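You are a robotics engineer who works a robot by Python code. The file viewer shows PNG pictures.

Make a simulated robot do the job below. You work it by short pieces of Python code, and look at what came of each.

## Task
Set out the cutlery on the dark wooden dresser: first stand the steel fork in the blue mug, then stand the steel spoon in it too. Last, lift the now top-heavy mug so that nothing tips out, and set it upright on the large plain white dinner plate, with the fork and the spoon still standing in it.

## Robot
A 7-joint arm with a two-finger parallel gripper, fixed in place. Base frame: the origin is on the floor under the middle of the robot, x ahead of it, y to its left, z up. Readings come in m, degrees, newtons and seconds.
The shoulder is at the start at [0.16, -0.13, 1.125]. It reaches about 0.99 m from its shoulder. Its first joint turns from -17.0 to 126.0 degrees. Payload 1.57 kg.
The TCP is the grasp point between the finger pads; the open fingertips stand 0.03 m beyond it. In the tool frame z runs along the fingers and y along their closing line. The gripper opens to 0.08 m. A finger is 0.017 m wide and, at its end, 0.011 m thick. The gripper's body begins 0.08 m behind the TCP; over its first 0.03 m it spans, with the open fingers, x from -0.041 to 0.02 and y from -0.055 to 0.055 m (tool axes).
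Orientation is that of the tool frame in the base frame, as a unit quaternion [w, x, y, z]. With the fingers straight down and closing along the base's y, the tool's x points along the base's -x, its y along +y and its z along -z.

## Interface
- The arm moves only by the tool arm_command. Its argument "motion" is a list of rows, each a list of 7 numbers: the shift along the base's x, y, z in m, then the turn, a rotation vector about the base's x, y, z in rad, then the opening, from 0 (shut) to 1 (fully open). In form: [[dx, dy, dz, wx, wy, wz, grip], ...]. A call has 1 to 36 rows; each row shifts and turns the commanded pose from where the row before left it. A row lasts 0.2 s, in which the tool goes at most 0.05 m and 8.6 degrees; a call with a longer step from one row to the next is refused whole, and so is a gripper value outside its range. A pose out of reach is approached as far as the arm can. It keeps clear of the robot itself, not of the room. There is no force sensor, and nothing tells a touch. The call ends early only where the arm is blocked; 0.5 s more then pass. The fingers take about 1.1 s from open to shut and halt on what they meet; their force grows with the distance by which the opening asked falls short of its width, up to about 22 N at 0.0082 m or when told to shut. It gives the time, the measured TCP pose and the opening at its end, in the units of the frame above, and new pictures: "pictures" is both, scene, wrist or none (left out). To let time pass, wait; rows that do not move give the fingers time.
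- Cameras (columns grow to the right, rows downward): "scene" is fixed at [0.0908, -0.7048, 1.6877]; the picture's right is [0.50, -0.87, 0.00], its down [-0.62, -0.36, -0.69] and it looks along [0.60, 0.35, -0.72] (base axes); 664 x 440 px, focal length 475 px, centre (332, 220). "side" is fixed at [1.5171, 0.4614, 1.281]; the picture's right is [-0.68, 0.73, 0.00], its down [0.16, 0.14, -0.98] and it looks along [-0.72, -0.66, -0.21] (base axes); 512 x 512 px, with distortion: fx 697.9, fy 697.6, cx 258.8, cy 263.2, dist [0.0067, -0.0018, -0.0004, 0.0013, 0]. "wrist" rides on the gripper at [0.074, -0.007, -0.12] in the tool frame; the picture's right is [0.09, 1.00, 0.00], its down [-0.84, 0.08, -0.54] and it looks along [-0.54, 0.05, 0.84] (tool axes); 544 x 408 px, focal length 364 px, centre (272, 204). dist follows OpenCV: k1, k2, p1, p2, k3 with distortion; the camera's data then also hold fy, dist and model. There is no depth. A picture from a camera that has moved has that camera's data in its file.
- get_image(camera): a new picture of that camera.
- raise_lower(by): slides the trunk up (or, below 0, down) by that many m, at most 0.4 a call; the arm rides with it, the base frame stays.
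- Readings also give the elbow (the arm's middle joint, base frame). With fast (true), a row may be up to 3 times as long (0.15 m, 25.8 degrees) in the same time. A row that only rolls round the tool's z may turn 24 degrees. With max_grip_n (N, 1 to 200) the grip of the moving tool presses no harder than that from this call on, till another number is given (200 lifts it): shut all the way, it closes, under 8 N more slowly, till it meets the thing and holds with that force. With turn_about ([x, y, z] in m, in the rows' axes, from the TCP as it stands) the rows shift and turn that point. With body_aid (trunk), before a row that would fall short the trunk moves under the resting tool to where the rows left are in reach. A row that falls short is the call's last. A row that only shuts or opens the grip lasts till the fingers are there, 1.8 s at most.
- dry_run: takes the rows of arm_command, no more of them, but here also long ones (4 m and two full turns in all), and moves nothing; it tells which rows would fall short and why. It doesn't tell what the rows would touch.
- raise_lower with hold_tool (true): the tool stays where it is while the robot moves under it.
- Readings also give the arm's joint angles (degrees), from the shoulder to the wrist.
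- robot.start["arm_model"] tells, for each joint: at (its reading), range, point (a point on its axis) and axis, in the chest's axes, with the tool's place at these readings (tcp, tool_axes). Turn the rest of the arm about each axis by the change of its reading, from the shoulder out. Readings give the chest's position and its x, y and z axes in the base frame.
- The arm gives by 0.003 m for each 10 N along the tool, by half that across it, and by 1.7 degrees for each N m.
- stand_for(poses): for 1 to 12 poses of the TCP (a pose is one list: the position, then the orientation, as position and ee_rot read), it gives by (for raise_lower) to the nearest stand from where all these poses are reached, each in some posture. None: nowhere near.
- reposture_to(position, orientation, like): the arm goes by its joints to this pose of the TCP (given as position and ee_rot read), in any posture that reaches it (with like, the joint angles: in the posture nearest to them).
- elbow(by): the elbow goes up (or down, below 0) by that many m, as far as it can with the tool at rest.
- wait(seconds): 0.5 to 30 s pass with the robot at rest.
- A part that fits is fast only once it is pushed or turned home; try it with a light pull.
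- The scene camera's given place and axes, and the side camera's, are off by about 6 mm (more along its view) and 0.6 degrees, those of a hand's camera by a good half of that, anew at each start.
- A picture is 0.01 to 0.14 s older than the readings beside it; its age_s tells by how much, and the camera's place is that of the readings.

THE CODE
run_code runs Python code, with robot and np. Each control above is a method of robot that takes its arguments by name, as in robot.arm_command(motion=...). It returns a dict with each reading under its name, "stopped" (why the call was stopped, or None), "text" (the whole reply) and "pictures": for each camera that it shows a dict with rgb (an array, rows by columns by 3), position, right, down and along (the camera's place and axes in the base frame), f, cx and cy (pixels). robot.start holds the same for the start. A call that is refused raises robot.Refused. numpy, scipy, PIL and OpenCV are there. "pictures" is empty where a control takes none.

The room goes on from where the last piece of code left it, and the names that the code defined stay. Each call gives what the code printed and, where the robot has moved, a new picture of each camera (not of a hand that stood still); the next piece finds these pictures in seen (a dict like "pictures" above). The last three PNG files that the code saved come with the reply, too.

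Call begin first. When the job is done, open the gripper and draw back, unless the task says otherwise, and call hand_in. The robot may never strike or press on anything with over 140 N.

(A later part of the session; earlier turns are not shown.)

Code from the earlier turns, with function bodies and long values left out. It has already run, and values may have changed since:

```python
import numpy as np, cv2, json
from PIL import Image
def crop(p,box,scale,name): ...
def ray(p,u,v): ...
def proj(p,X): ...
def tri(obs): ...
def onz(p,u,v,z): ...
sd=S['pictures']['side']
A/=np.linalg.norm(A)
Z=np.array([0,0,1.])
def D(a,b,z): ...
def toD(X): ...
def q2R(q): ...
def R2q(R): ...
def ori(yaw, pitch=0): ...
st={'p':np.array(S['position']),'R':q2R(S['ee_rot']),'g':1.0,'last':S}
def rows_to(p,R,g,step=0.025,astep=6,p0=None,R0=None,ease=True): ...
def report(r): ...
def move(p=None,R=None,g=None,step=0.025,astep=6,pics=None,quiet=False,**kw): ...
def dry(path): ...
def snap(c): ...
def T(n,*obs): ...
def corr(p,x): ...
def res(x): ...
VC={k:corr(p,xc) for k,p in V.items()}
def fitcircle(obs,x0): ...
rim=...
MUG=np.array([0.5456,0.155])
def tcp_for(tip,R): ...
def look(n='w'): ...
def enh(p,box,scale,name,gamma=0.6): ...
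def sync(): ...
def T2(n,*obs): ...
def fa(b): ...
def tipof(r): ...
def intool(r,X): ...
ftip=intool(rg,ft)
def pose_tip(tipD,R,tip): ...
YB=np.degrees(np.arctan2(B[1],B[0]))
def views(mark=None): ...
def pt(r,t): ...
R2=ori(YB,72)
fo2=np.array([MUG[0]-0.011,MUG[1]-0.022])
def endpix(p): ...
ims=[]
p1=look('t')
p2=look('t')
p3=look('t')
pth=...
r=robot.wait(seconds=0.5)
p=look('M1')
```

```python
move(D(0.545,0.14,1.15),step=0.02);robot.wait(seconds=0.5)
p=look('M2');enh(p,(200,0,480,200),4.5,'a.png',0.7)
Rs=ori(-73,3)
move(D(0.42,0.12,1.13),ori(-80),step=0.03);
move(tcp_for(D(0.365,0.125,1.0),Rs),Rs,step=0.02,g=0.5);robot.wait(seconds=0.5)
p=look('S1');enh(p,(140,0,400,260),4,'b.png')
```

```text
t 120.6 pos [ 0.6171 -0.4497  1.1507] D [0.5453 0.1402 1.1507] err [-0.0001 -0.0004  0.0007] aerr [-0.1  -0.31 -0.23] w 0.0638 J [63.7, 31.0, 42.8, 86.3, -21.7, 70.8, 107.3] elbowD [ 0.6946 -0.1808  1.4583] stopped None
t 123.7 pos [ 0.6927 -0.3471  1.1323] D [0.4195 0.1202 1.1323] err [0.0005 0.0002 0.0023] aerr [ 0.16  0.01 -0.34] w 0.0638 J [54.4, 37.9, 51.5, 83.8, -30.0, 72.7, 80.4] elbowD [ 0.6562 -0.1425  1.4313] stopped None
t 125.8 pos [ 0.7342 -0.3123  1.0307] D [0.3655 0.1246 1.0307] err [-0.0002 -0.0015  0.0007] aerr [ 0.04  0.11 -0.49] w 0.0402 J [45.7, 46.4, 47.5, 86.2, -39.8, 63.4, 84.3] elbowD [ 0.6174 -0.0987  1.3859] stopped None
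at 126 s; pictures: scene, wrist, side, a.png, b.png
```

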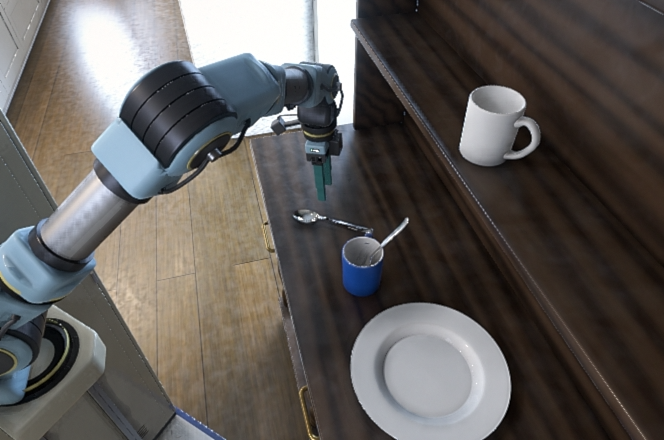

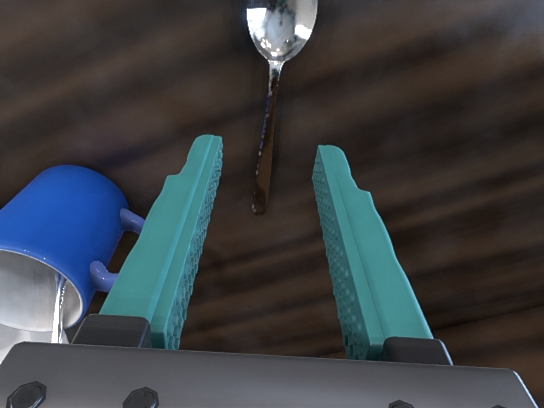

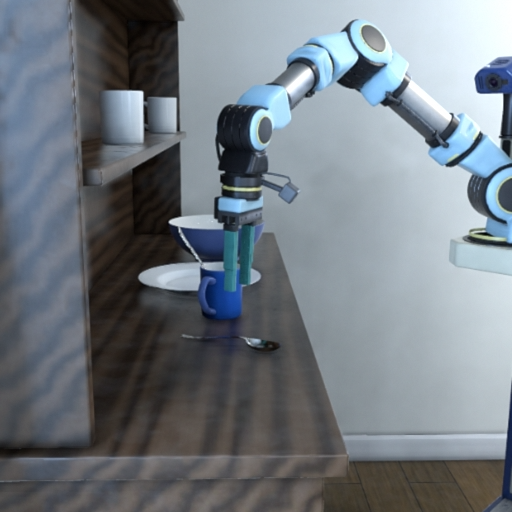

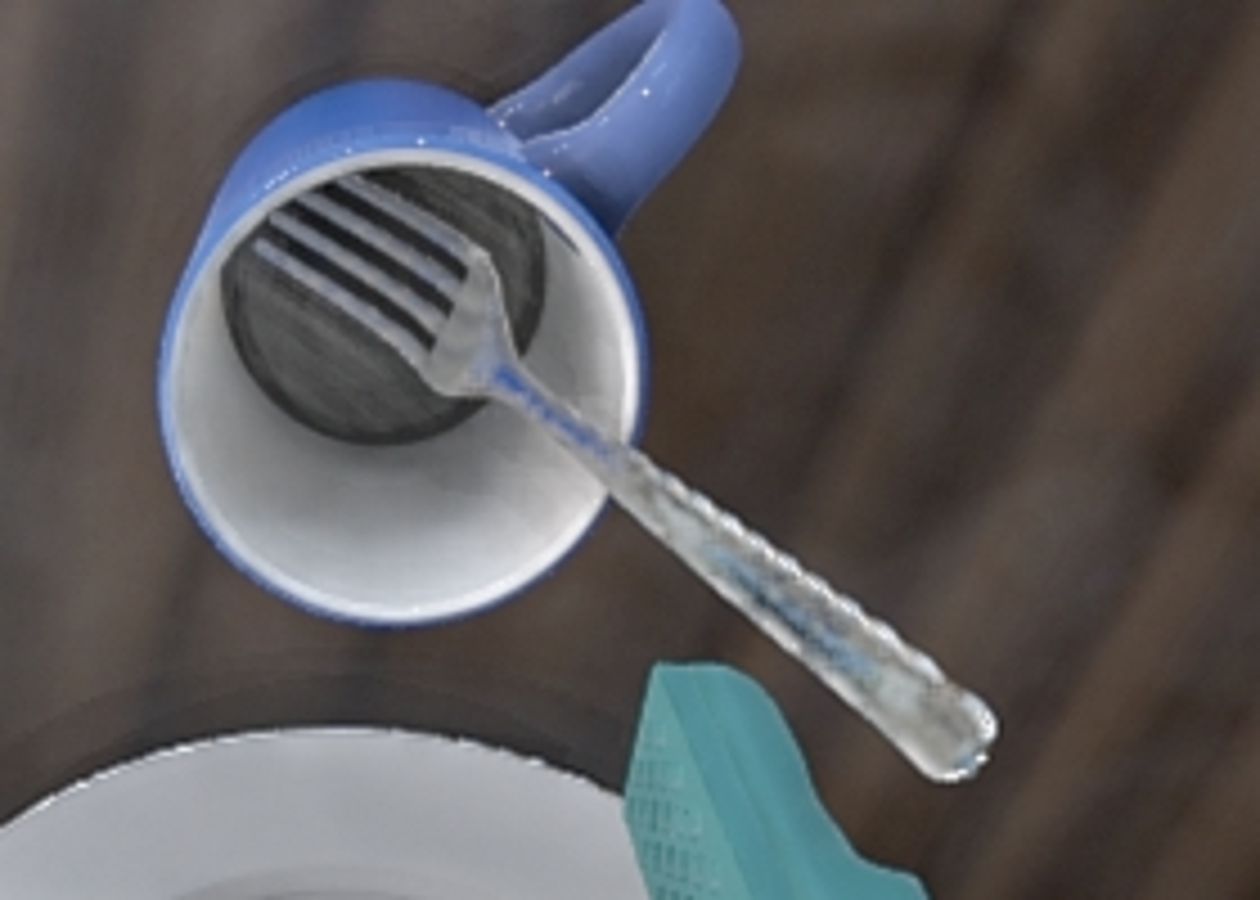

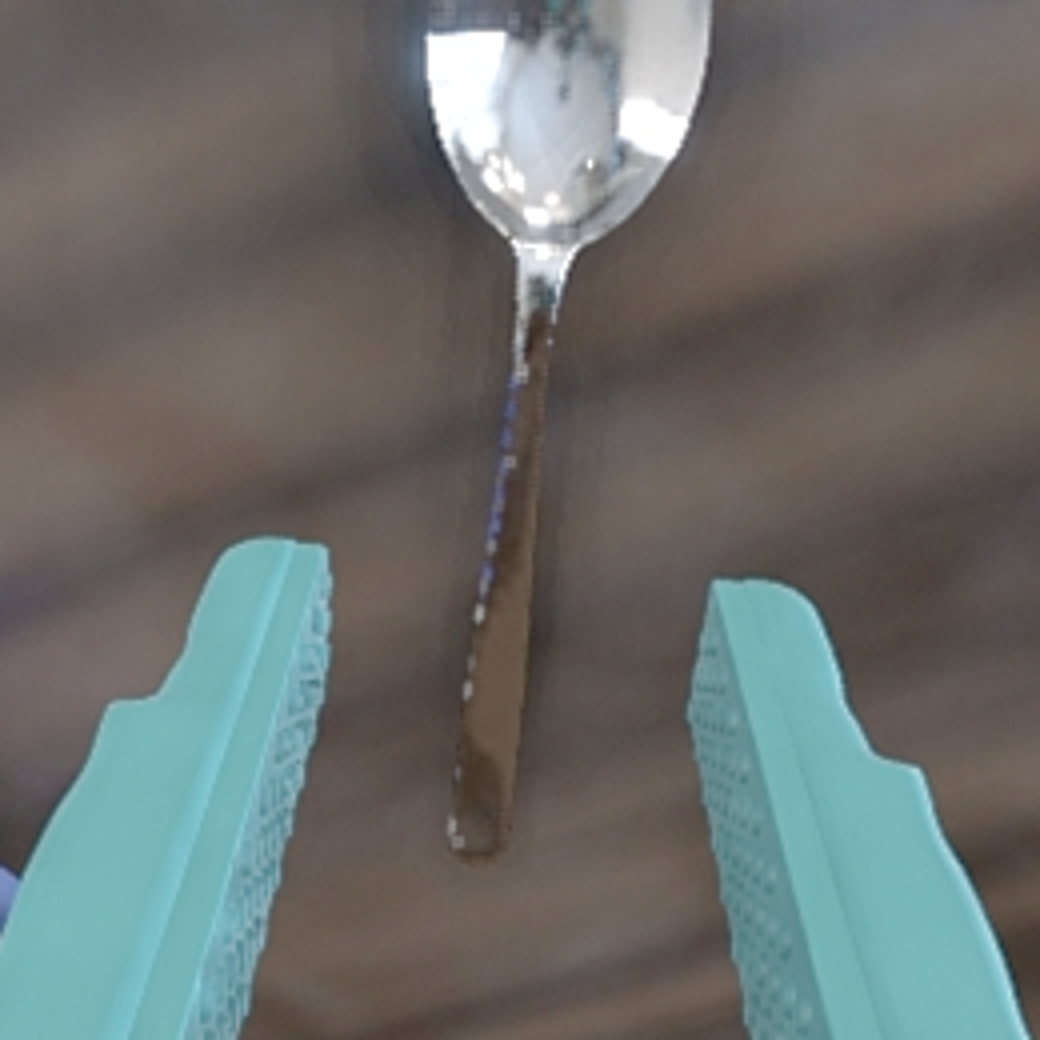

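```python
p=VC['M2'];f=lambda u,v,z: toD(onz(p,200+u/4.5,v/4.5,z))
rimM=[(p,200+u/4.5,v/4.5) for u,v in [(162,390),(400,146),(643,375),(395,625),(230,232),(565,205),(235,560),(560,560)]]
p1=VC['M1'];rimM+=[(p1,140+u/5,v/5) for u,v in [(538,150),(815,447),(1122,130),(620,355),(1020,362)]]
print('rim',fitcircle(rim+rimM,[0.55,0.15,1.0,0.04]),fitcircle(rimM,[0.55,0.15,1.0,0.04]))
fl=[(p,200+u/4.5,v/4.5) for u,v in [(222,275),(375,445),(547,265),(265,390),(480,405)]]+[(p1,140+u/5,v/5) for u,v in [(597,70),(785,285),(982,50),(650,220),(920,215)]]+[(VC['W4'],u/2,v/2) for u,v in [(545,298),(476,250),(614,250)]]
print('floor',fitcircle(fl,[0.55,0.15,0.91,0.033]))
for n,u,v,z in [('tine+',255,243,0.908),('tine-',340,180,0.908),('sh+',440,390,0.945),('sh-',485,250,0.945),('neck',510,380,0.975),('rim',620,470,1.0),('end',975,762,1.068)]: print(n,f(u,v,z)-[*MUG,0])
T2('fend',('M2',200+975/4.5,762/4.5),('M1',451,104))
s_neck=T2('sneck',('S1',140+545/4,245/4),('W2',301/2,156/2),('W3',641/2,187/2),('W4',985/2,181/2))
s_end=T2('send',('S1',140+478/4,862/4),('W3',468/2,409/2))
print(toD(onz(VC['S1'],140+478/4,862/4,0.906)),toD(onz(VC['W3'],757/2,20/2,0.915)),toD(onz(VC['W3'],757/2,20/2,0.918)))
print('bowl width',np.linalg.norm(onz(VC['S1'],140+427/4,10/4,0.914)-onz(VC['S1'],140+710/4,30/4,0.914)))
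enh(sd,(170,320,290,360),10,'a.png',0.6)
```

```text
rim (array([0.5458, 0.1546, 0.9987, 0.0383]), np.float64(0.002072750397152927)) (array([0.5434, 0.153 , 1.0106, 0.0371]), np.float64(0.0014109456237486467))
floor (array([0.5461, 0.1555, 0.9058, 0.0338]), np.float64(0.0019764673143953734))
tine+ [ 0.0003 -0.0287  0.908 ]
tine- [-0.0159 -0.0151  0.908 ]
sh+ [0.0098 0.0118 0.945 ]
sh- [-0.0169  0.012   0.945 ]
neck [-0.0023  0.0186  0.975 ]
rim [0.0012 0.0364 1.    ]
end [0.0088 0.0798 1.068 ]
fend [0.5484 0.2262 1.0842] [0.0007 0.0007]
sneck [0.356  0.1102 0.9148] [0.002  0.0017 0.0005 0.0005]
send [0.4142 0.2171 0.9086] [0.0002 0.0002]
[0.4151 0.2191 0.906 ] [0.3282 0.0544 0.915 ] [0.329  0.0542 0.918 ]
bowl width 0.03980894968993057
at 126 s; pictures: a.png
```

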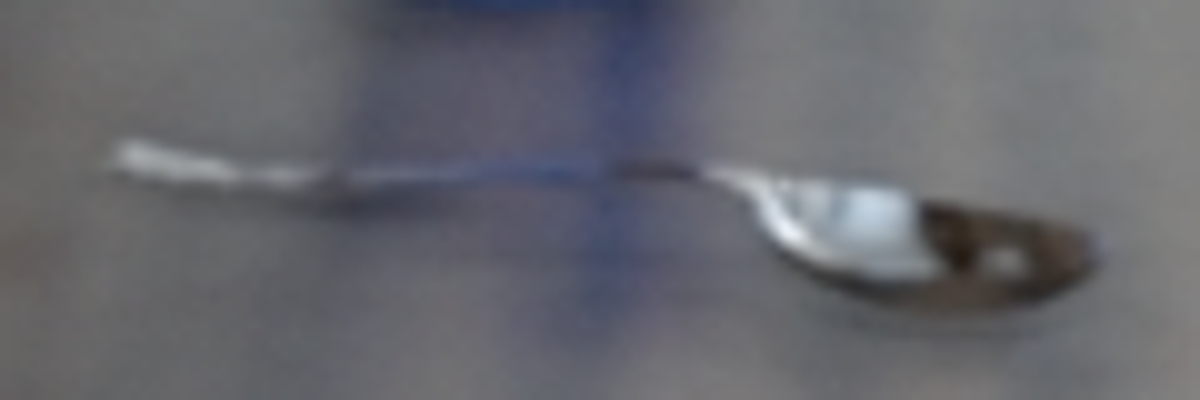

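```python
stipD=np.array([0.3285,0.0543]);sendD=np.array([0.4146,0.218])
sax=(D(*sendD,0)-D(*stipD,0));L=np.linalg.norm(sax);sax/=L;nrm=np.cross(sax,Z);print(L,np.degrees(np.arctan2(sax[1],sax[0])))
def onplane(p,u,v,P0,n):
    o,d=ray(p,u,v);return o+d*((P0-o)@n)/(d@n)
for u,v in [(115,155),(200,172),(280,178),(350,178),(420,173),(520,168),(650,168),(730,176),(1100,250)]:
    X=onplane(sd,170+u/10,320+v/10,D(*stipD,0),nrm);print(round((X-D(*stipD,0))@sax,4),round(X[2],4))
# same for the fork as it first lay, as a reference
P0=D(0.1367,0.084,0);ax=D(0.1616,0.2752,0)-P0;ax/=np.linalg.norm(ax)
for u,v in [(125,877),(280,876),(380,869),(480,863),(755,845)]:
    X=onplane(sd,100+u/4.5,200+v/4.5,P0,np.cross(ax,Z));print('fork',round((X-P0)@ax,4),round(X[2],4))
```

```text
0.18496188796614296 -73.1478671707513
0.1858 0.9034
0.1687 0.9028
0.1528 0.9041
0.1391 0.9061
0.1254 0.9089
0.1062 0.9126
0.0817 0.9162
0.0668 0.9169
0.0002 0.9142
fork 0.1903 0.9027
fork 0.1424 0.905
fork 0.1117 0.9085
fork 0.0813 0.9117
fork -0.0012 0.9207
at 126 s; pictures: none, as the robot has not moved
```

```python
Rs=ori(-73.1,1)
sg=toD(D(*stipD,0)+0.137*sax)
pth=[(tcp_for(D(sg[0],sg[1],z),Rs),Rs) for z in (0.96,0.92,0.9025)]
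dry(pth)
move(*pth[0],step=0.015,g=0.4);move(*pth[1],step=0.012)
r=robot.wait(seconds=0.5);print(tipof(r),sg)
p=look('S2');enh(p,(140,0,400,260),4,'a.png')
q=snap('side');enh(q,(150,270,310,370),6,'b.png')
```

```text
every row is in reach
t 128.4 pos [ 0.7507 -0.3662  0.9905] D [0.3916 0.1745 0.9905] err [-0.0001  0.0007  0.0005] aerr [-0.    0.15 -0.23] w 0.0323 J [46.6, 53.5, 44.8, 78.2, -40.1, 64.0, 77.4] elbowD [ 0.6283 -0.0672  1.346 ] stopped None
t 130.1 pos [ 0.7489 -0.3676  0.9497] D [0.3938 0.1743 0.9497] err [-0.0019 -0.0007 -0.0003] aerr [-0.    0.15 -0.23] w 0.0323 J [46.5, 56.7, 44.1, 79.6, -43.1, 60.4, 79.3] elbowD [ 0.6241 -0.0559  1.3259] stopped None
[0.3941 0.1746 0.9198] [0.3923 0.1756 0.    ]
at 131 s; pictures: scene, wrist, side, a.png, b.png
```

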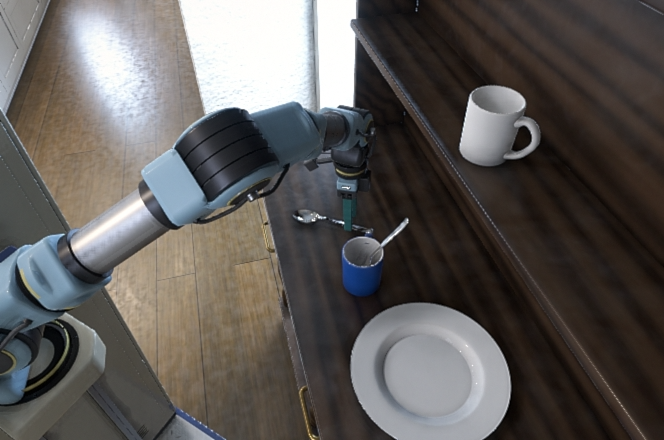

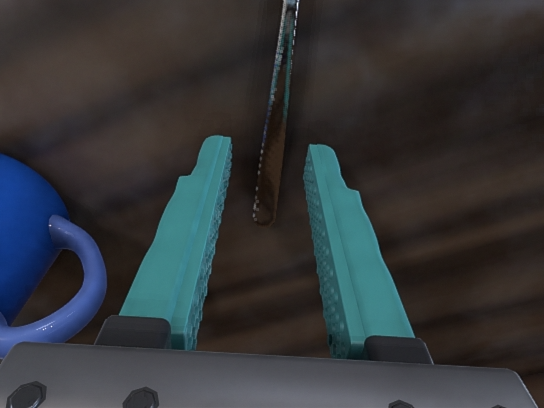

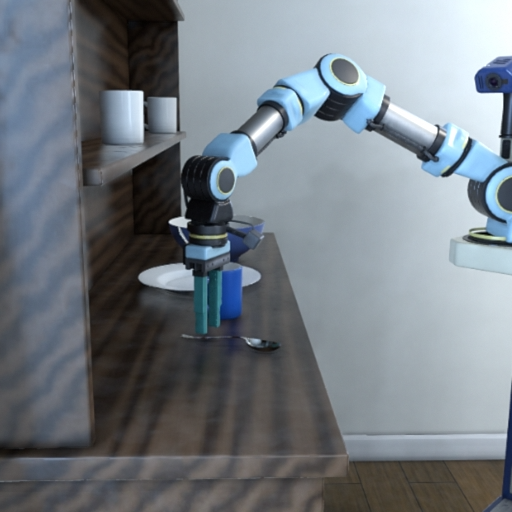

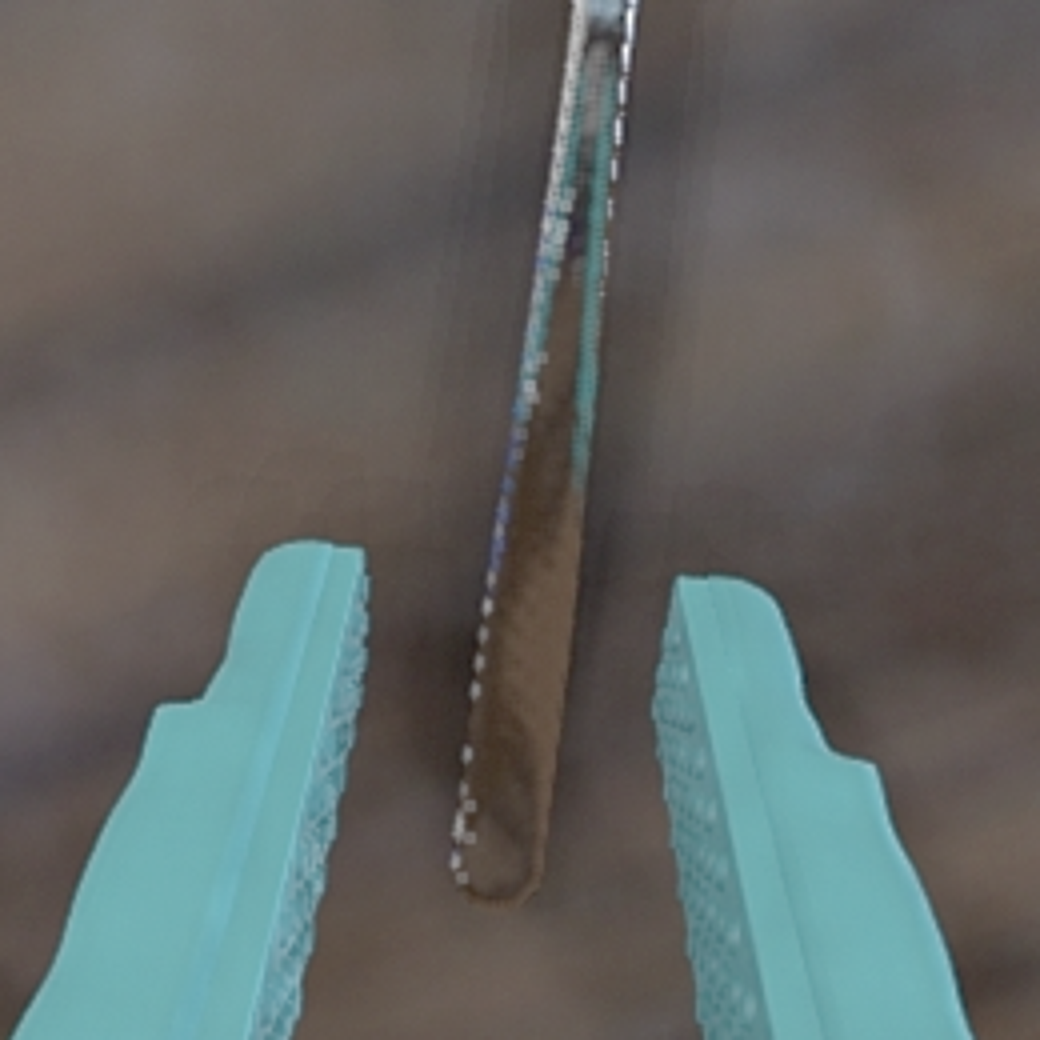

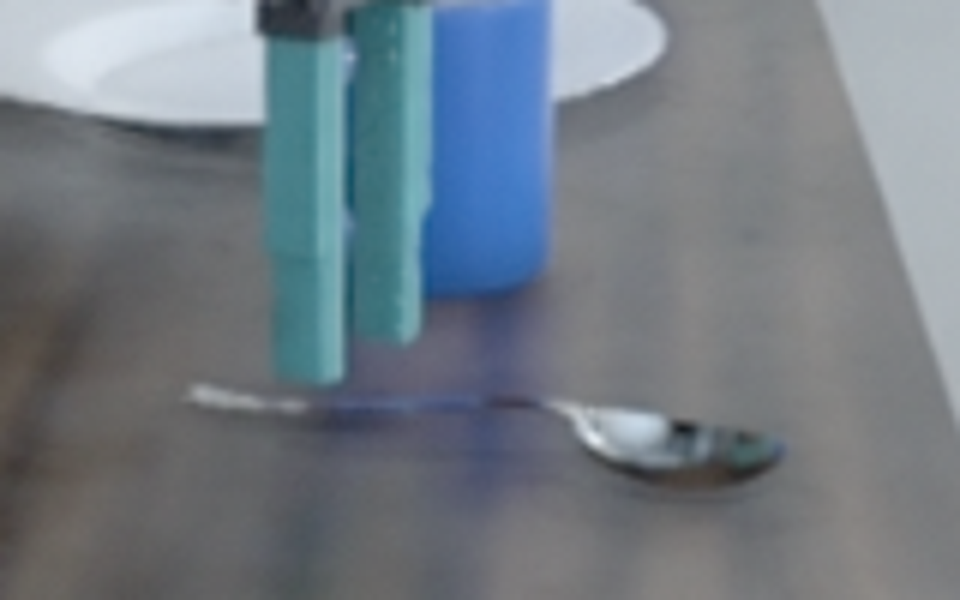

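```python
off=-0.001*A
for z in (0.909,0.905,0.9025):
    move(tcp_for(D(sg[0],sg[1],z)+off,Rs),step=0.004,quiet=True);r=robot.wait(seconds=0.5);print(z,tipof(r))
r=move(g=0.22);r=move(g=0.0,max_grip_n=22);r=robot.wait(seconds=0.6);report(r);print(tipof(r))
rs=r;p0=look('S3')
move(st['p']+[0,0,0.025],step=0.006)
r=robot.wait(seconds=0.5);report(r)
p=look('S4');crop(np.hstack([(255*(x['rgb'][0:270,170:400]/255.)**0.6).astype(np.uint8) for x in (p0,p)]),(0,0,460,270),3,'a.png')
q=snap('side');enh(q,(150,270,310,370),6,'b.png')
```

```text
0.909 [0.3913 0.1752 0.9098]
0.905 [0.3923 0.174  0.906 ]
0.9025 [0.3909 0.1761 0.903 ]
t 135.8 pos [ 0.7522 -0.3663  0.9329] D [0.3906 0.1757 0.9329] err [ 0.0007 -0.0001  0.0004] aerr [ 0.11 -0.08 -0.23] w 0.017 J [46.0, 58.0, 43.1, 79.6, -43.5, 58.7, 79.5] elbowD [ 0.6215 -0.0513  1.3194] stopped None
t 136.5 pos [ 0.7519 -0.3666  0.9329] D [0.391  0.1757 0.9329] err [ 0.0004 -0.0004  0.0004] aerr [ 0.02 -0.01 -0.23] w 0.01 J [46.0, 58.0, 43.1, 79.7, -43.5, 58.7, 79.5] elbowD [ 0.6215 -0.0513  1.3194] stopped None
t 137.1 pos [ 0.7519 -0.3665  0.9329] D [0.3909 0.1756 0.9329] err [ 0.0004 -0.0003  0.0004] aerr [ 0.02 -0.01 -0.23] w 0.01 J [46.0, 58.0, 43.1, 79.7, -43.5, 58.7, 79.5] elbowD [ 0.6215 -0.0513  1.3194] stopped None
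[0.3912 0.176  0.9029]
t 138.8 pos [ 0.7504 -0.3668  0.9576] D [0.3922 0.1747 0.9576] err [-0.0011 -0.0006  0.0001] aerr [ 0.02 -0.01 -0.23] w 0.01 J [46.3, 55.9, 43.7, 79.4, -41.9, 60.6, 78.6] elbowD [ 0.6237 -0.0589  1.3303] stopped None
t 139.3 pos [ 0.7505 -0.3667  0.9576] D [0.3921 0.1747 0.9576] err [-0.001  -0.0005  0.0001] aerr [ 0.02 -0.01 -0.23] w 0.01 J [46.3, 55.9, 43.7, 79.4, -41.9, 60.6, 78.6] elbowD [ 0.6237 -0.0589  1.3303] stopped None
at 139 s; pictures: scene, wrist, side, a.png, b.png
```

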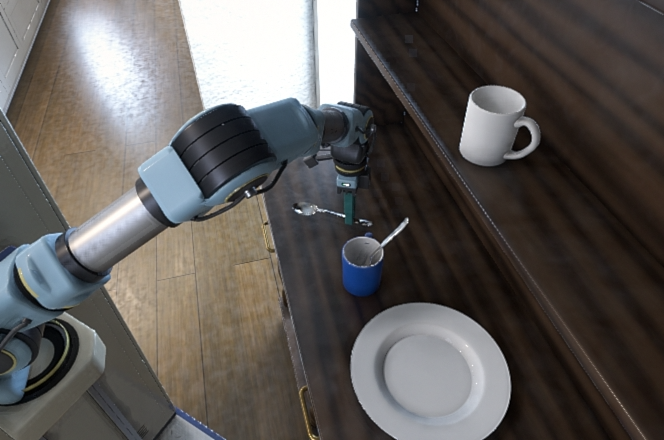

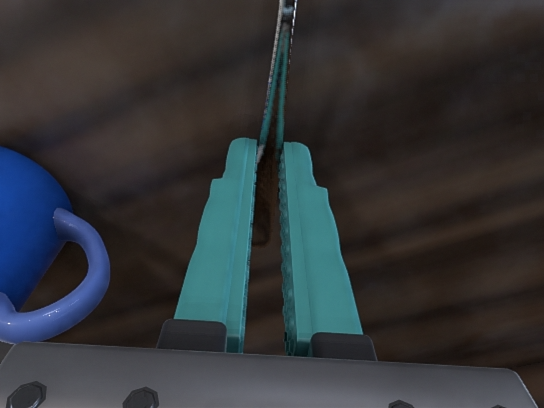

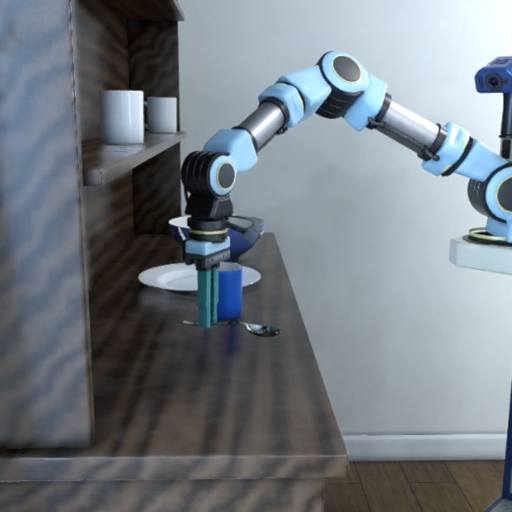

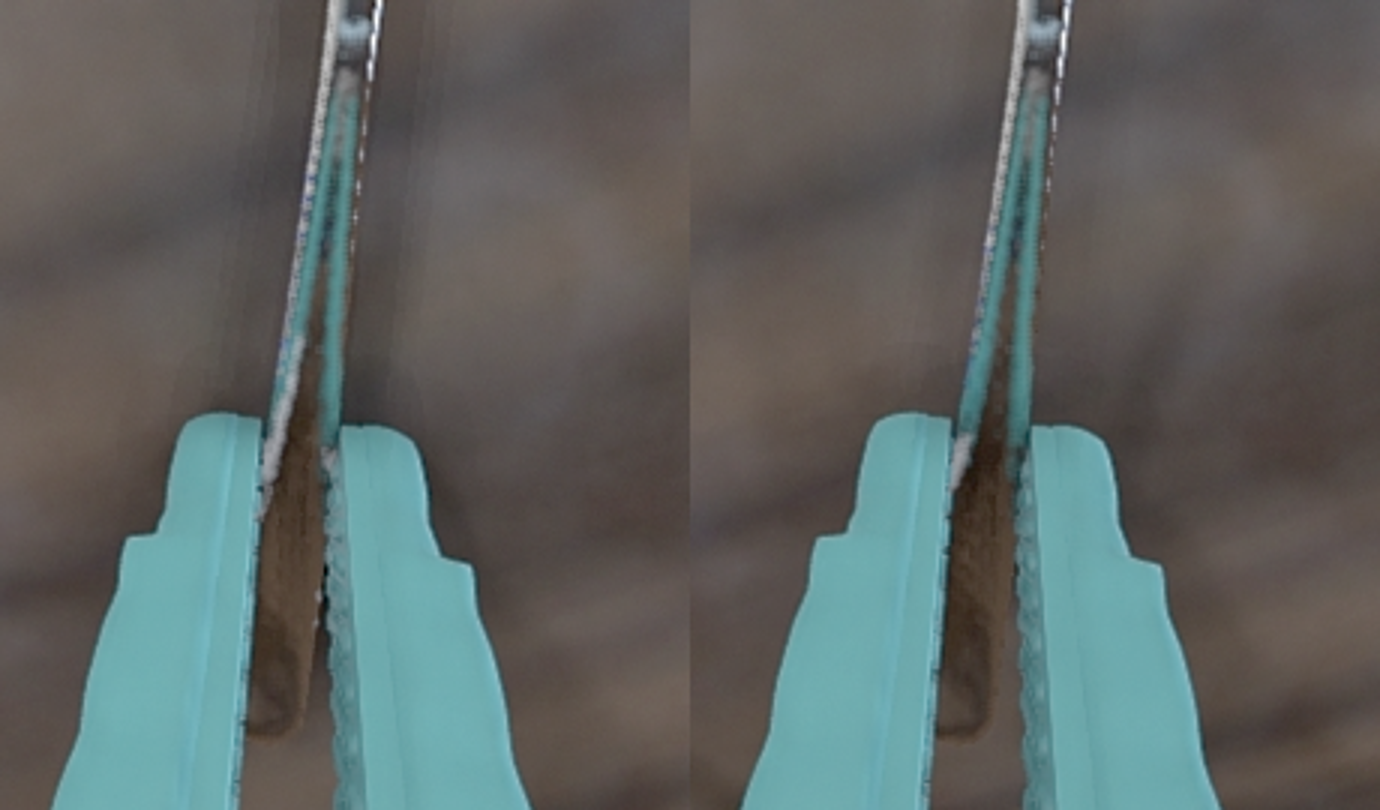

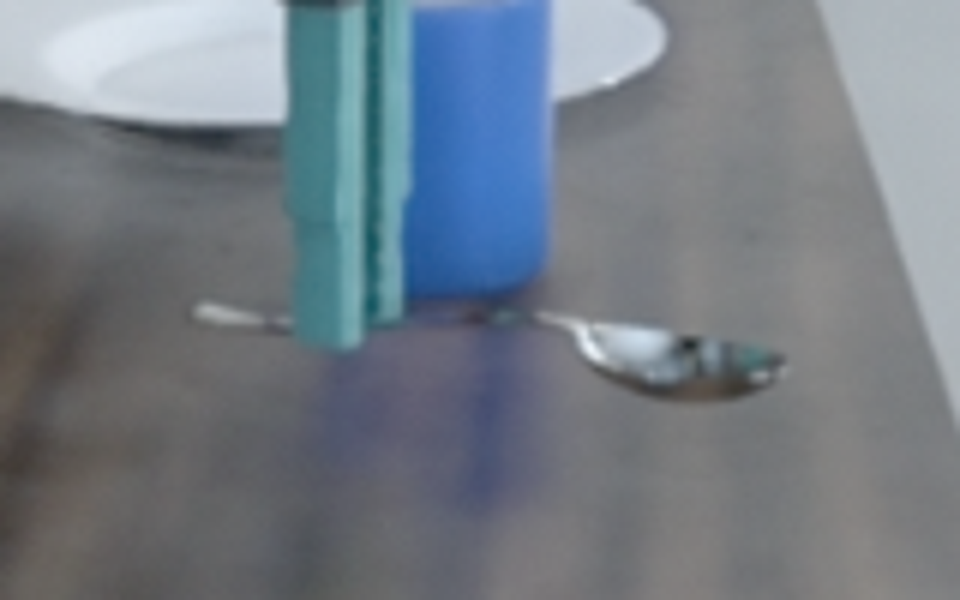

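```python
from scipy.spatial import cKDTree
# fork profile from the first side picture
prof=[]
for u,v in [(755,845),(700,884),(650,903),(615,905),(575,890),(530,873),(490,863),(380,869),(280,876),(125,877)]:
    X=onplane(sd,100+u/4.5,200+v/4.5,P0,np.cross(ax,Z));prof.append([(X-P0)@ax,X[2]])
prof=np.array(prof);prof-=prof[0];print(prof)
ss=np.arange(0,0.192,0.002);hh=np.interp(ss,prof[:,0],prof[:,1]);ww=np.interp(ss,[0,0.045,0.06,0.08,0.14,0.19],[0.011,0.0135,0.012,0.003,0.005,0.0055])
def forkcloud(th,tip=np.array([-0.008,-0.022,0.907]),hd=np.array([0.155,0.988,0])):
    c,s=np.cos(np.radians(th)),np.sin(np.radians(th));t=c*hd+s*Z;n=-s*hd+c*Z;w=np.array([hd[1],-hd[0],0])
    return np.array([tip+a*t+h*n+k*b*w for a,h,b in zip(ss,hh,ww) for k in np.linspace(-1,1,9)])
for th in (64,66,68,70):
    F=forkcloud(th);i=np.argmin(abs(F[4::9,2]-0.999));print(th,F[4::9][i],F[-5])
# spoon in the tool frame
sp=[]
for s_ in np.arange(0,0.186,0.002):
    if s_<0.064:
        e_=np.sqrt(max(0,1-((s_-0.032)/0.032)**2));hw=0.02*e_*(0.9+0.1*min(1,s_/0.036));top=0.916
        for k in np.linspace(-1,1,13): sp.append(D(*stipD,0)+s_*sax+k*hw*nrm+Z*(top-0.014*e_*np.sqrt(1-k*k)**1.5))
    else:
        z=np.interp(s_,[0.064,0.08,0.106,0.139,0.165,0.186],[0.917,0.917,0.914,0.908,0.904,0.906]);hw=np.interp(s_,[0.064,0.08,0.15],[0.004,0.003,0.006])
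        for k in(-1,0,1): sp.append(D(*stipD,0)+s_*sax+k*hw*nrm+Z*z)
SP=intool(rs,np.array(sp));stip=intool(rs,D(*stipD,0.916));SP[:,1]-=stip[1];print(stip);stip[1]=0
```

```text
[[ 0.      0.    ]
 [ 0.0164 -0.013 ]
 [ 0.0314 -0.0197]
 [ 0.0419 -0.0208]
 [ 0.0539 -0.0165]
 [ 0.0674 -0.0116]
 [ 0.0795 -0.0089]
 [ 0.1129 -0.0122]
 [ 0.1436 -0.0157]
 [ 0.1915 -0.018 ]]
64 [0.001  0.0352 0.9989] [0.0074 0.0762 1.0699]
66 [0.0003 0.031  0.9991] [0.0065 0.0706 1.0733]
68 [-0.0003  0.0269  0.9992] [0.0056 0.0648 1.0764]
70 [-0.001   0.0228  0.999 ] [0.0047 0.0589 1.0794]
[ 0.1367 -0.0016  0.0146]
at 139 s; pictures: none, as the robot has not moved
```

```python
F=forkcloud(67);KT=cKDTree(F)
FG=np.array([[x,y,z] for x in(-0.0085,0.0085) for y in(-0.028,-0.016,0.016,0.028) for z in np.arange(-0.04,0.031,0.01)])
def clear(da,db,z,dy,pit):
    p_,R_=pose_tip((MUG[0]+da,MUG[1]+db,z),ori(YB+dy,pit),stip)
    X=toD(p_+R_.apply(SP))-[*MUG,0];G_=toD(p_+R_.apply(FG))-[*MUG,0]
    ins=X[X[:,2]<1.0];wall=0.0345-np.hypot(ins[:,0],ins[:,1]).max()
    return KT.query(X)[0].min(),wall,KT.query(G_)[0].min(),G_[:,2].min()-1.0
for dy in (0,20,35,45,60):
  for pit in (86,72,62):
    best=None
    for da in np.arange(0,0.03,0.002):
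        for db in np.arange(-0.03,0.0,0.002):
            c=clear(da,db,0.909,dy,pit);sc_=min(c[0],c[1],c[2])
            if best is None or sc_>best[0]:best=(sc_,da,db,c)
    print(dy,pit,np.round(best[1:3],3),np.round(best[3],4))
```

```text
0 86 [ 0.    -0.026] [0.0024 0.0039 0.045  0.0358]
0 72 [ 0.   -0.03] [0.0027 0.0045 0.0192 0.0261]
0 62 [ 0.012 -0.024] [0.0009 0.0015 0.0012 0.0149]
20 86 [ 0.01  -0.024] [0.0026 0.0033 0.04   0.0358]
20 72 [ 0.012 -0.028] [0.0036 0.0034 0.013  0.0261]
20 62 [ 0.01 -0.03] [0.0022 0.0029 0.0031 0.0149]
35 86 [ 0.016 -0.018] [0.0035 0.0036 0.0322 0.0358]
35 72 [ 0.018 -0.024] [0.0048 0.0041 0.0065 0.0261]
35 62 [ 0.02  -0.024] [0.0032 0.0031 0.0028 0.0149]
45 86 [ 0.018 -0.018] [0.0049 0.0043 0.0292 0.0358]
45 72 [ 0.022 -0.02 ] [0.0052 0.0042 0.0049 0.0261]
45 62 [ 0.02  -0.024] [0.0032 0.003  0.0035 0.0149]
60 86 [ 0.022 -0.012] [0.0051 0.0043 0.0224 0.0358]
60 72 [ 0.026 -0.014] [0.0044 0.0046 0.0077 0.0261]
60 62 [ 0.026 -0.018] [0.0027 0.0027 0.01   0.0149]
at 139 s; pictures: none, as the robot has not moved
```

```python
YS=YB+50
for c in [(0.019,-0.016,0.909,50,86),(0.022,-0.017,0.909,50,78),(0.024,-0.018,0.909,50,70)]: print(c,np.round(clear(*c),4))
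Rs1=ori(YS,86);Rs2=ori(YS,70)
spath=[(D(0.37,0.15,1.05),Rs),(D(0.40,0.12,1.16),ori(-45,3)),(D(0.45,0.11,1.17),ori(YS,8)),(D(0.50,0.09,1.18),ori(YS,45)),pose_tip((MUG[0]+0.02,MUG[1]-0.06,1.045),Rs1,stip),pose_tip((MUG[0]+0.019,MUG[1]-0.016,1.015),Rs1,stip),pose_tip((MUG[0]+0.019,MUG[1]-0.016,0.915),Rs1,stip),pose_tip((MUG[0]+0.024,MUG[1]-0.018,0.908),Rs2,stip)]
for p_,R_ in spath: print(toD(p_),toD(p_+R_.apply(stip)))
dry(spath)
```

```text
(0.019, -0.016, 0.909, 50, 86) [0.0048 0.0048 0.0265 0.0358]
(0.022, -0.017, 0.909, 50, 78) [0.0055 0.0046 0.0128 0.0312]
(0.024, -0.018, 0.909, 50, 70) [0.0046 0.0041 0.0022 0.0242]
[0.37 0.15 1.05] [0.3066 0.0292 1.0331]
[0.4  0.12 1.16] [ 0.401  -0.0157  1.1383]
[0.45 0.11 1.17] [0.5521 0.0243 1.1366]
[0.5  0.09 1.18] [0.5661 0.0345 1.0731]
[0.5694 0.0918 1.1824] [0.5656 0.095  1.045 ]
[0.5684 0.1358 1.1524] [0.5646 0.139  1.015 ]
[0.5684 0.1358 1.0524] [0.5646 0.139  0.915 ]
[0.5443 0.1583 1.0414] [0.5696 0.137  0.908 ]
every row is in reach
at 139 s; pictures: scene, wrist, side
```

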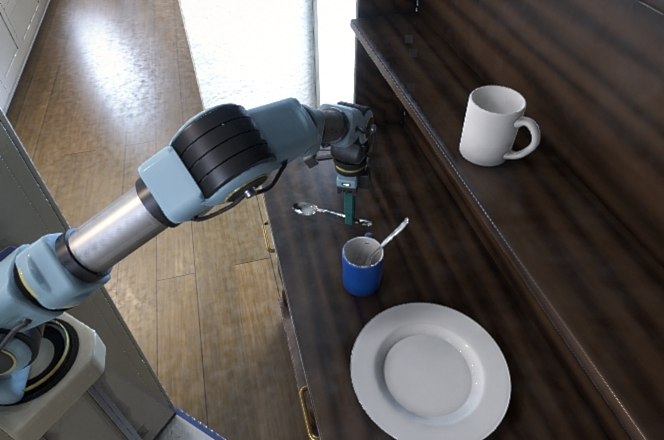

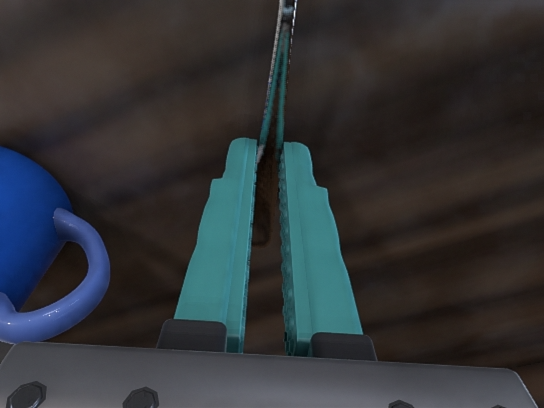

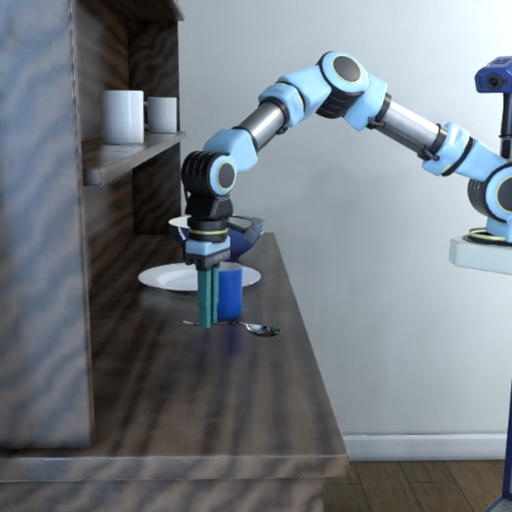

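```python
for p_,R_ in spath[:5]:
    r=move(p_,R_,step=0.02,astep=5);assert np.linalg.norm(np.array(r['position'])-st['p'])<0.006
r=robot.wait(seconds=0.5);report(r)
q,q2=views(pt(r,stip))
```

```text
t 141.4 pos [ 0.7486 -0.335   1.0501] D [0.3712 0.1508 1.0501] err [-0.0002 -0.0014  0.0001] aerr [ 0.02 -0.01 -0.23] w 0.01 J [46.7, 48.6, 49.0, 79.1, -38.3, 68.7, 79.6] elbowD [ 0.6239 -0.0877  1.3748] stopped None
t 143.7 pos [ 0.7066 -0.3352  1.16  ] D [0.4012 0.1215 1.16  ] err [ 0.0002 -0.0019  0.    ] aerr [ 0.57  0.16 -0.17] w 0.01 J [56.0, 39.7, 60.1, 81.2, -36.2, 76.7, 50.5] elbowD [ 0.661  -0.1324  1.4242] stopped None
t 146.7 pos [ 0.663  -0.3623  1.1706] D [0.4513 0.1102 1.1706] err [-0.0008 -0.001   0.0006] aerr [ 0.04  0.31 -0.45] w 0.01 J [73.5, 41.5, 76.6, 90.9, -41.3, 72.7, 2.8] elbowD [ 0.7439 -0.149   1.4218] stopped None
t 149.4 pos [ 0.6118 -0.3825  1.1802] D [0.5019 0.0886 1.1802] err [-0.0023 -0.0004  0.0002] aerr [ 0.21  0.3  -0.04] w 0.01 J [109.5, 43.3, 95.7, 119.9, -47.1, 27.7, 2.1] elbowD [ 0.8759 -0.2534  1.4238] stopped None
t 152.7 pos [ 0.5645 -0.4321  1.183 ] D [0.5704 0.0907 1.183 ] err [-0.0015  0.      0.0006] aerr [0.4  0.07 0.01] w 0.01 J [122.6, 63.1, 87.7, 133.3, -63.1, -15.7, -7.2] elbowD [ 0.9891 -0.2894  1.3078] stopped None
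t 153.2 pos [ 0.5646 -0.4321  1.183 ] D [0.5704 0.0908 1.183 ] err [-0.0014  0.      0.0006] aerr [0.4  0.07 0.01] w 0.01 J [122.6, 63.1, 87.7, 133.3, -63.1, -15.7, -7.2] elbowD [ 0.9891 -0.2894  1.3078] stopped None
side [510.9255 540.7189] scene [315.0738 681.0172]
at 153 s; pictures: scene, wrist, side, b.png, c.png
```

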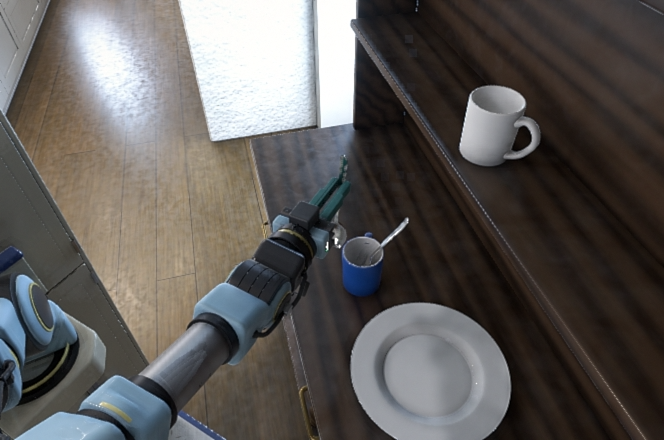

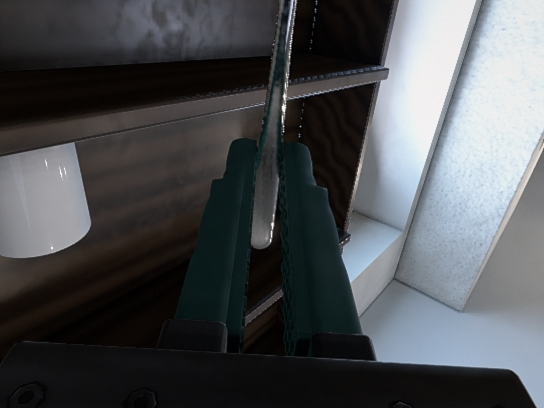

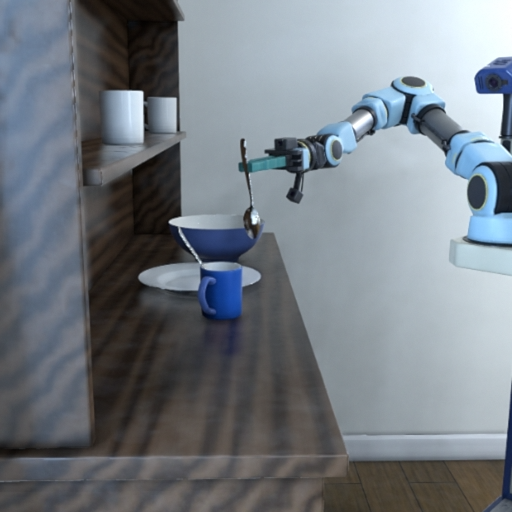

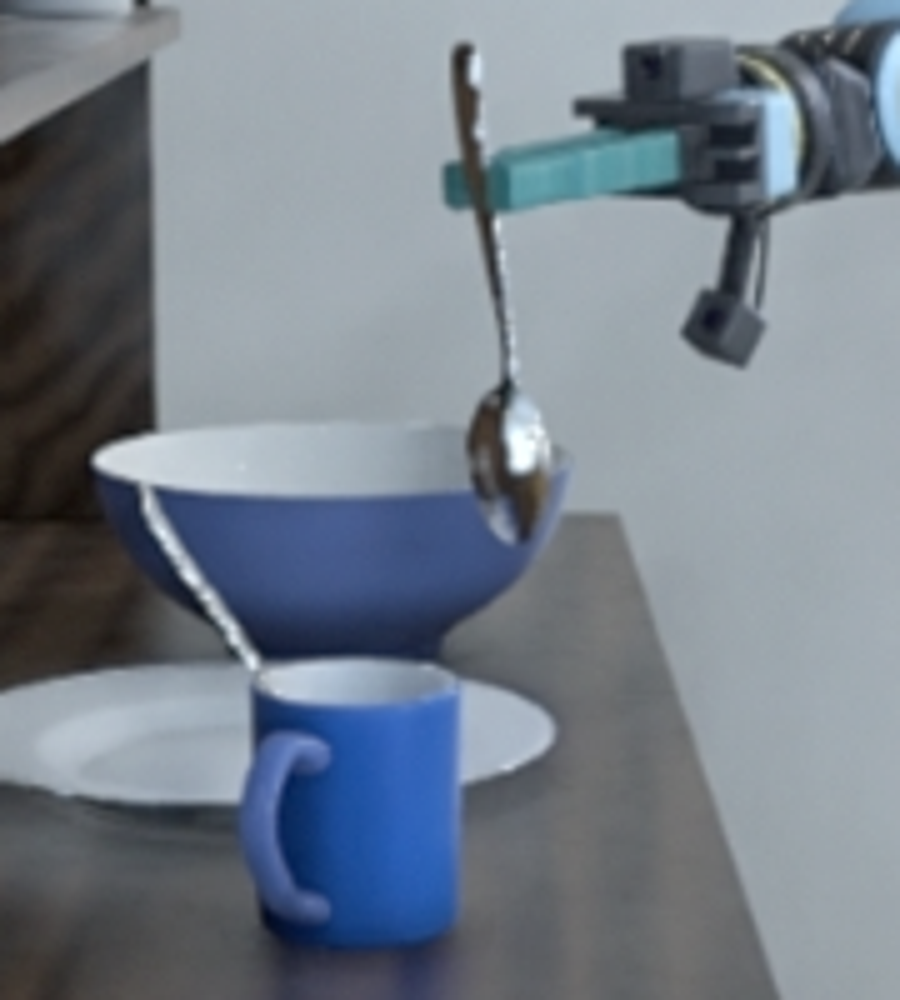

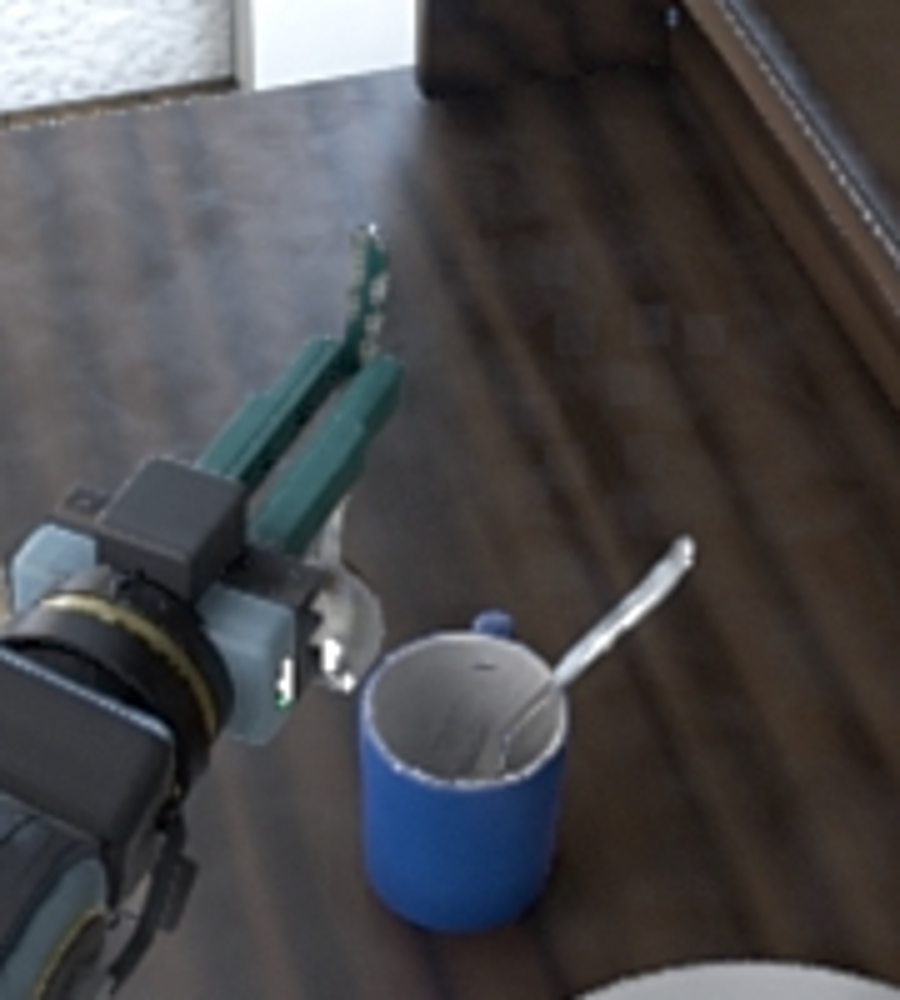

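```python
dry(spath[5:])
move(*pose_tip((MUG[0]+0.019,MUG[1]-0.016,1.035),Rs1,stip),step=0.012)
move(*pose_tip((MUG[0]+0.019,MUG[1]-0.016,1.008),Rs1,stip),step=0.007)
r=robot.wait(seconds=0.5);report(r)
q=snap('side');q2=snap('scene')
def overlay(p,box,scale,name,clouds,off=(0,0),gamma=0.8):
    a=(255*(p['rgb']/255.)**gamma).astype(np.uint8)
    im=np.array(Image.fromarray(a).crop(box).resize((int((box[2]-box[0])*scale),int((box[3]-box[1])*scale)),Image.BICUBIC));im2=im.copy()
    for X,col in clouds:
        for u,v in (proj(p,X)+off-box[:2])*scale: cv2.circle(im2,(int(u),int(v)),1,col,-1)
    Image.fromarray(np.hstack([im,im2])).save(name)
ring=np.array([D(MUG[0]+0.0375*np.cos(t),MUG[1]+0.0375*np.sin(t),0.999) for t in np.linspace(0,6.283,60)])
SPo=SP[np.r_[np.arange(0,32*13,13),np.arange(12,32*13,13),np.arange(32*13+1,len(SP),3)]]
def both(r,q,q2):
    cl=[(ring,(255,0,0)),(pt(r,SPo),(0,255,0))]
    overlay(q,(185,160,265,300),8,'b.png',cl,(1.6,1.6));overlay(q2,(325,170,405,290),8,'c.png',cl,(1.4,3.6))
both(r,q,q2);print(toD(pt(r,stip))-[*MUG,0])
```

```text
every row is in reach
t 154.9 pos [ 0.5974 -0.4629  1.1719] D [0.5686 0.1358 1.1719] err [-0.0002 -0.0001 -0.0005] aerr [0.4  0.15 0.01] w 0.01 J [117.0, 67.8, 86.0, 126.2, -66.6, -12.0, -6.6] elbowD [ 0.9876 -0.2567  1.2773] stopped None
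t 156.6 pos [ 0.5984 -0.4618  1.1459] D [0.5671 0.1357 1.1459] err [0.0008 0.001  0.0005] aerr [0.4  0.15 0.01] w 0.01 J [115.8, 68.4, 81.9, 126.9, -66.4, -15.2, -9.5] elbowD [ 0.986  -0.2461  1.2707] stopped None
t 157.1 pos [ 0.5984 -0.4618  1.1461] D [0.5671 0.1357 1.1461] err [0.0008 0.001  0.0007] aerr [0.4  0.15 0.01] w 0.01 J [115.8, 68.4, 81.9, 126.9, -66.4, -15.2, -9.4] elbowD [ 0.986  -0.2461  1.2707] stopped None
[ 0.0173 -0.0171  1.0087]
at 157 s; pictures: scene, wrist, side, b.png, c.png
```

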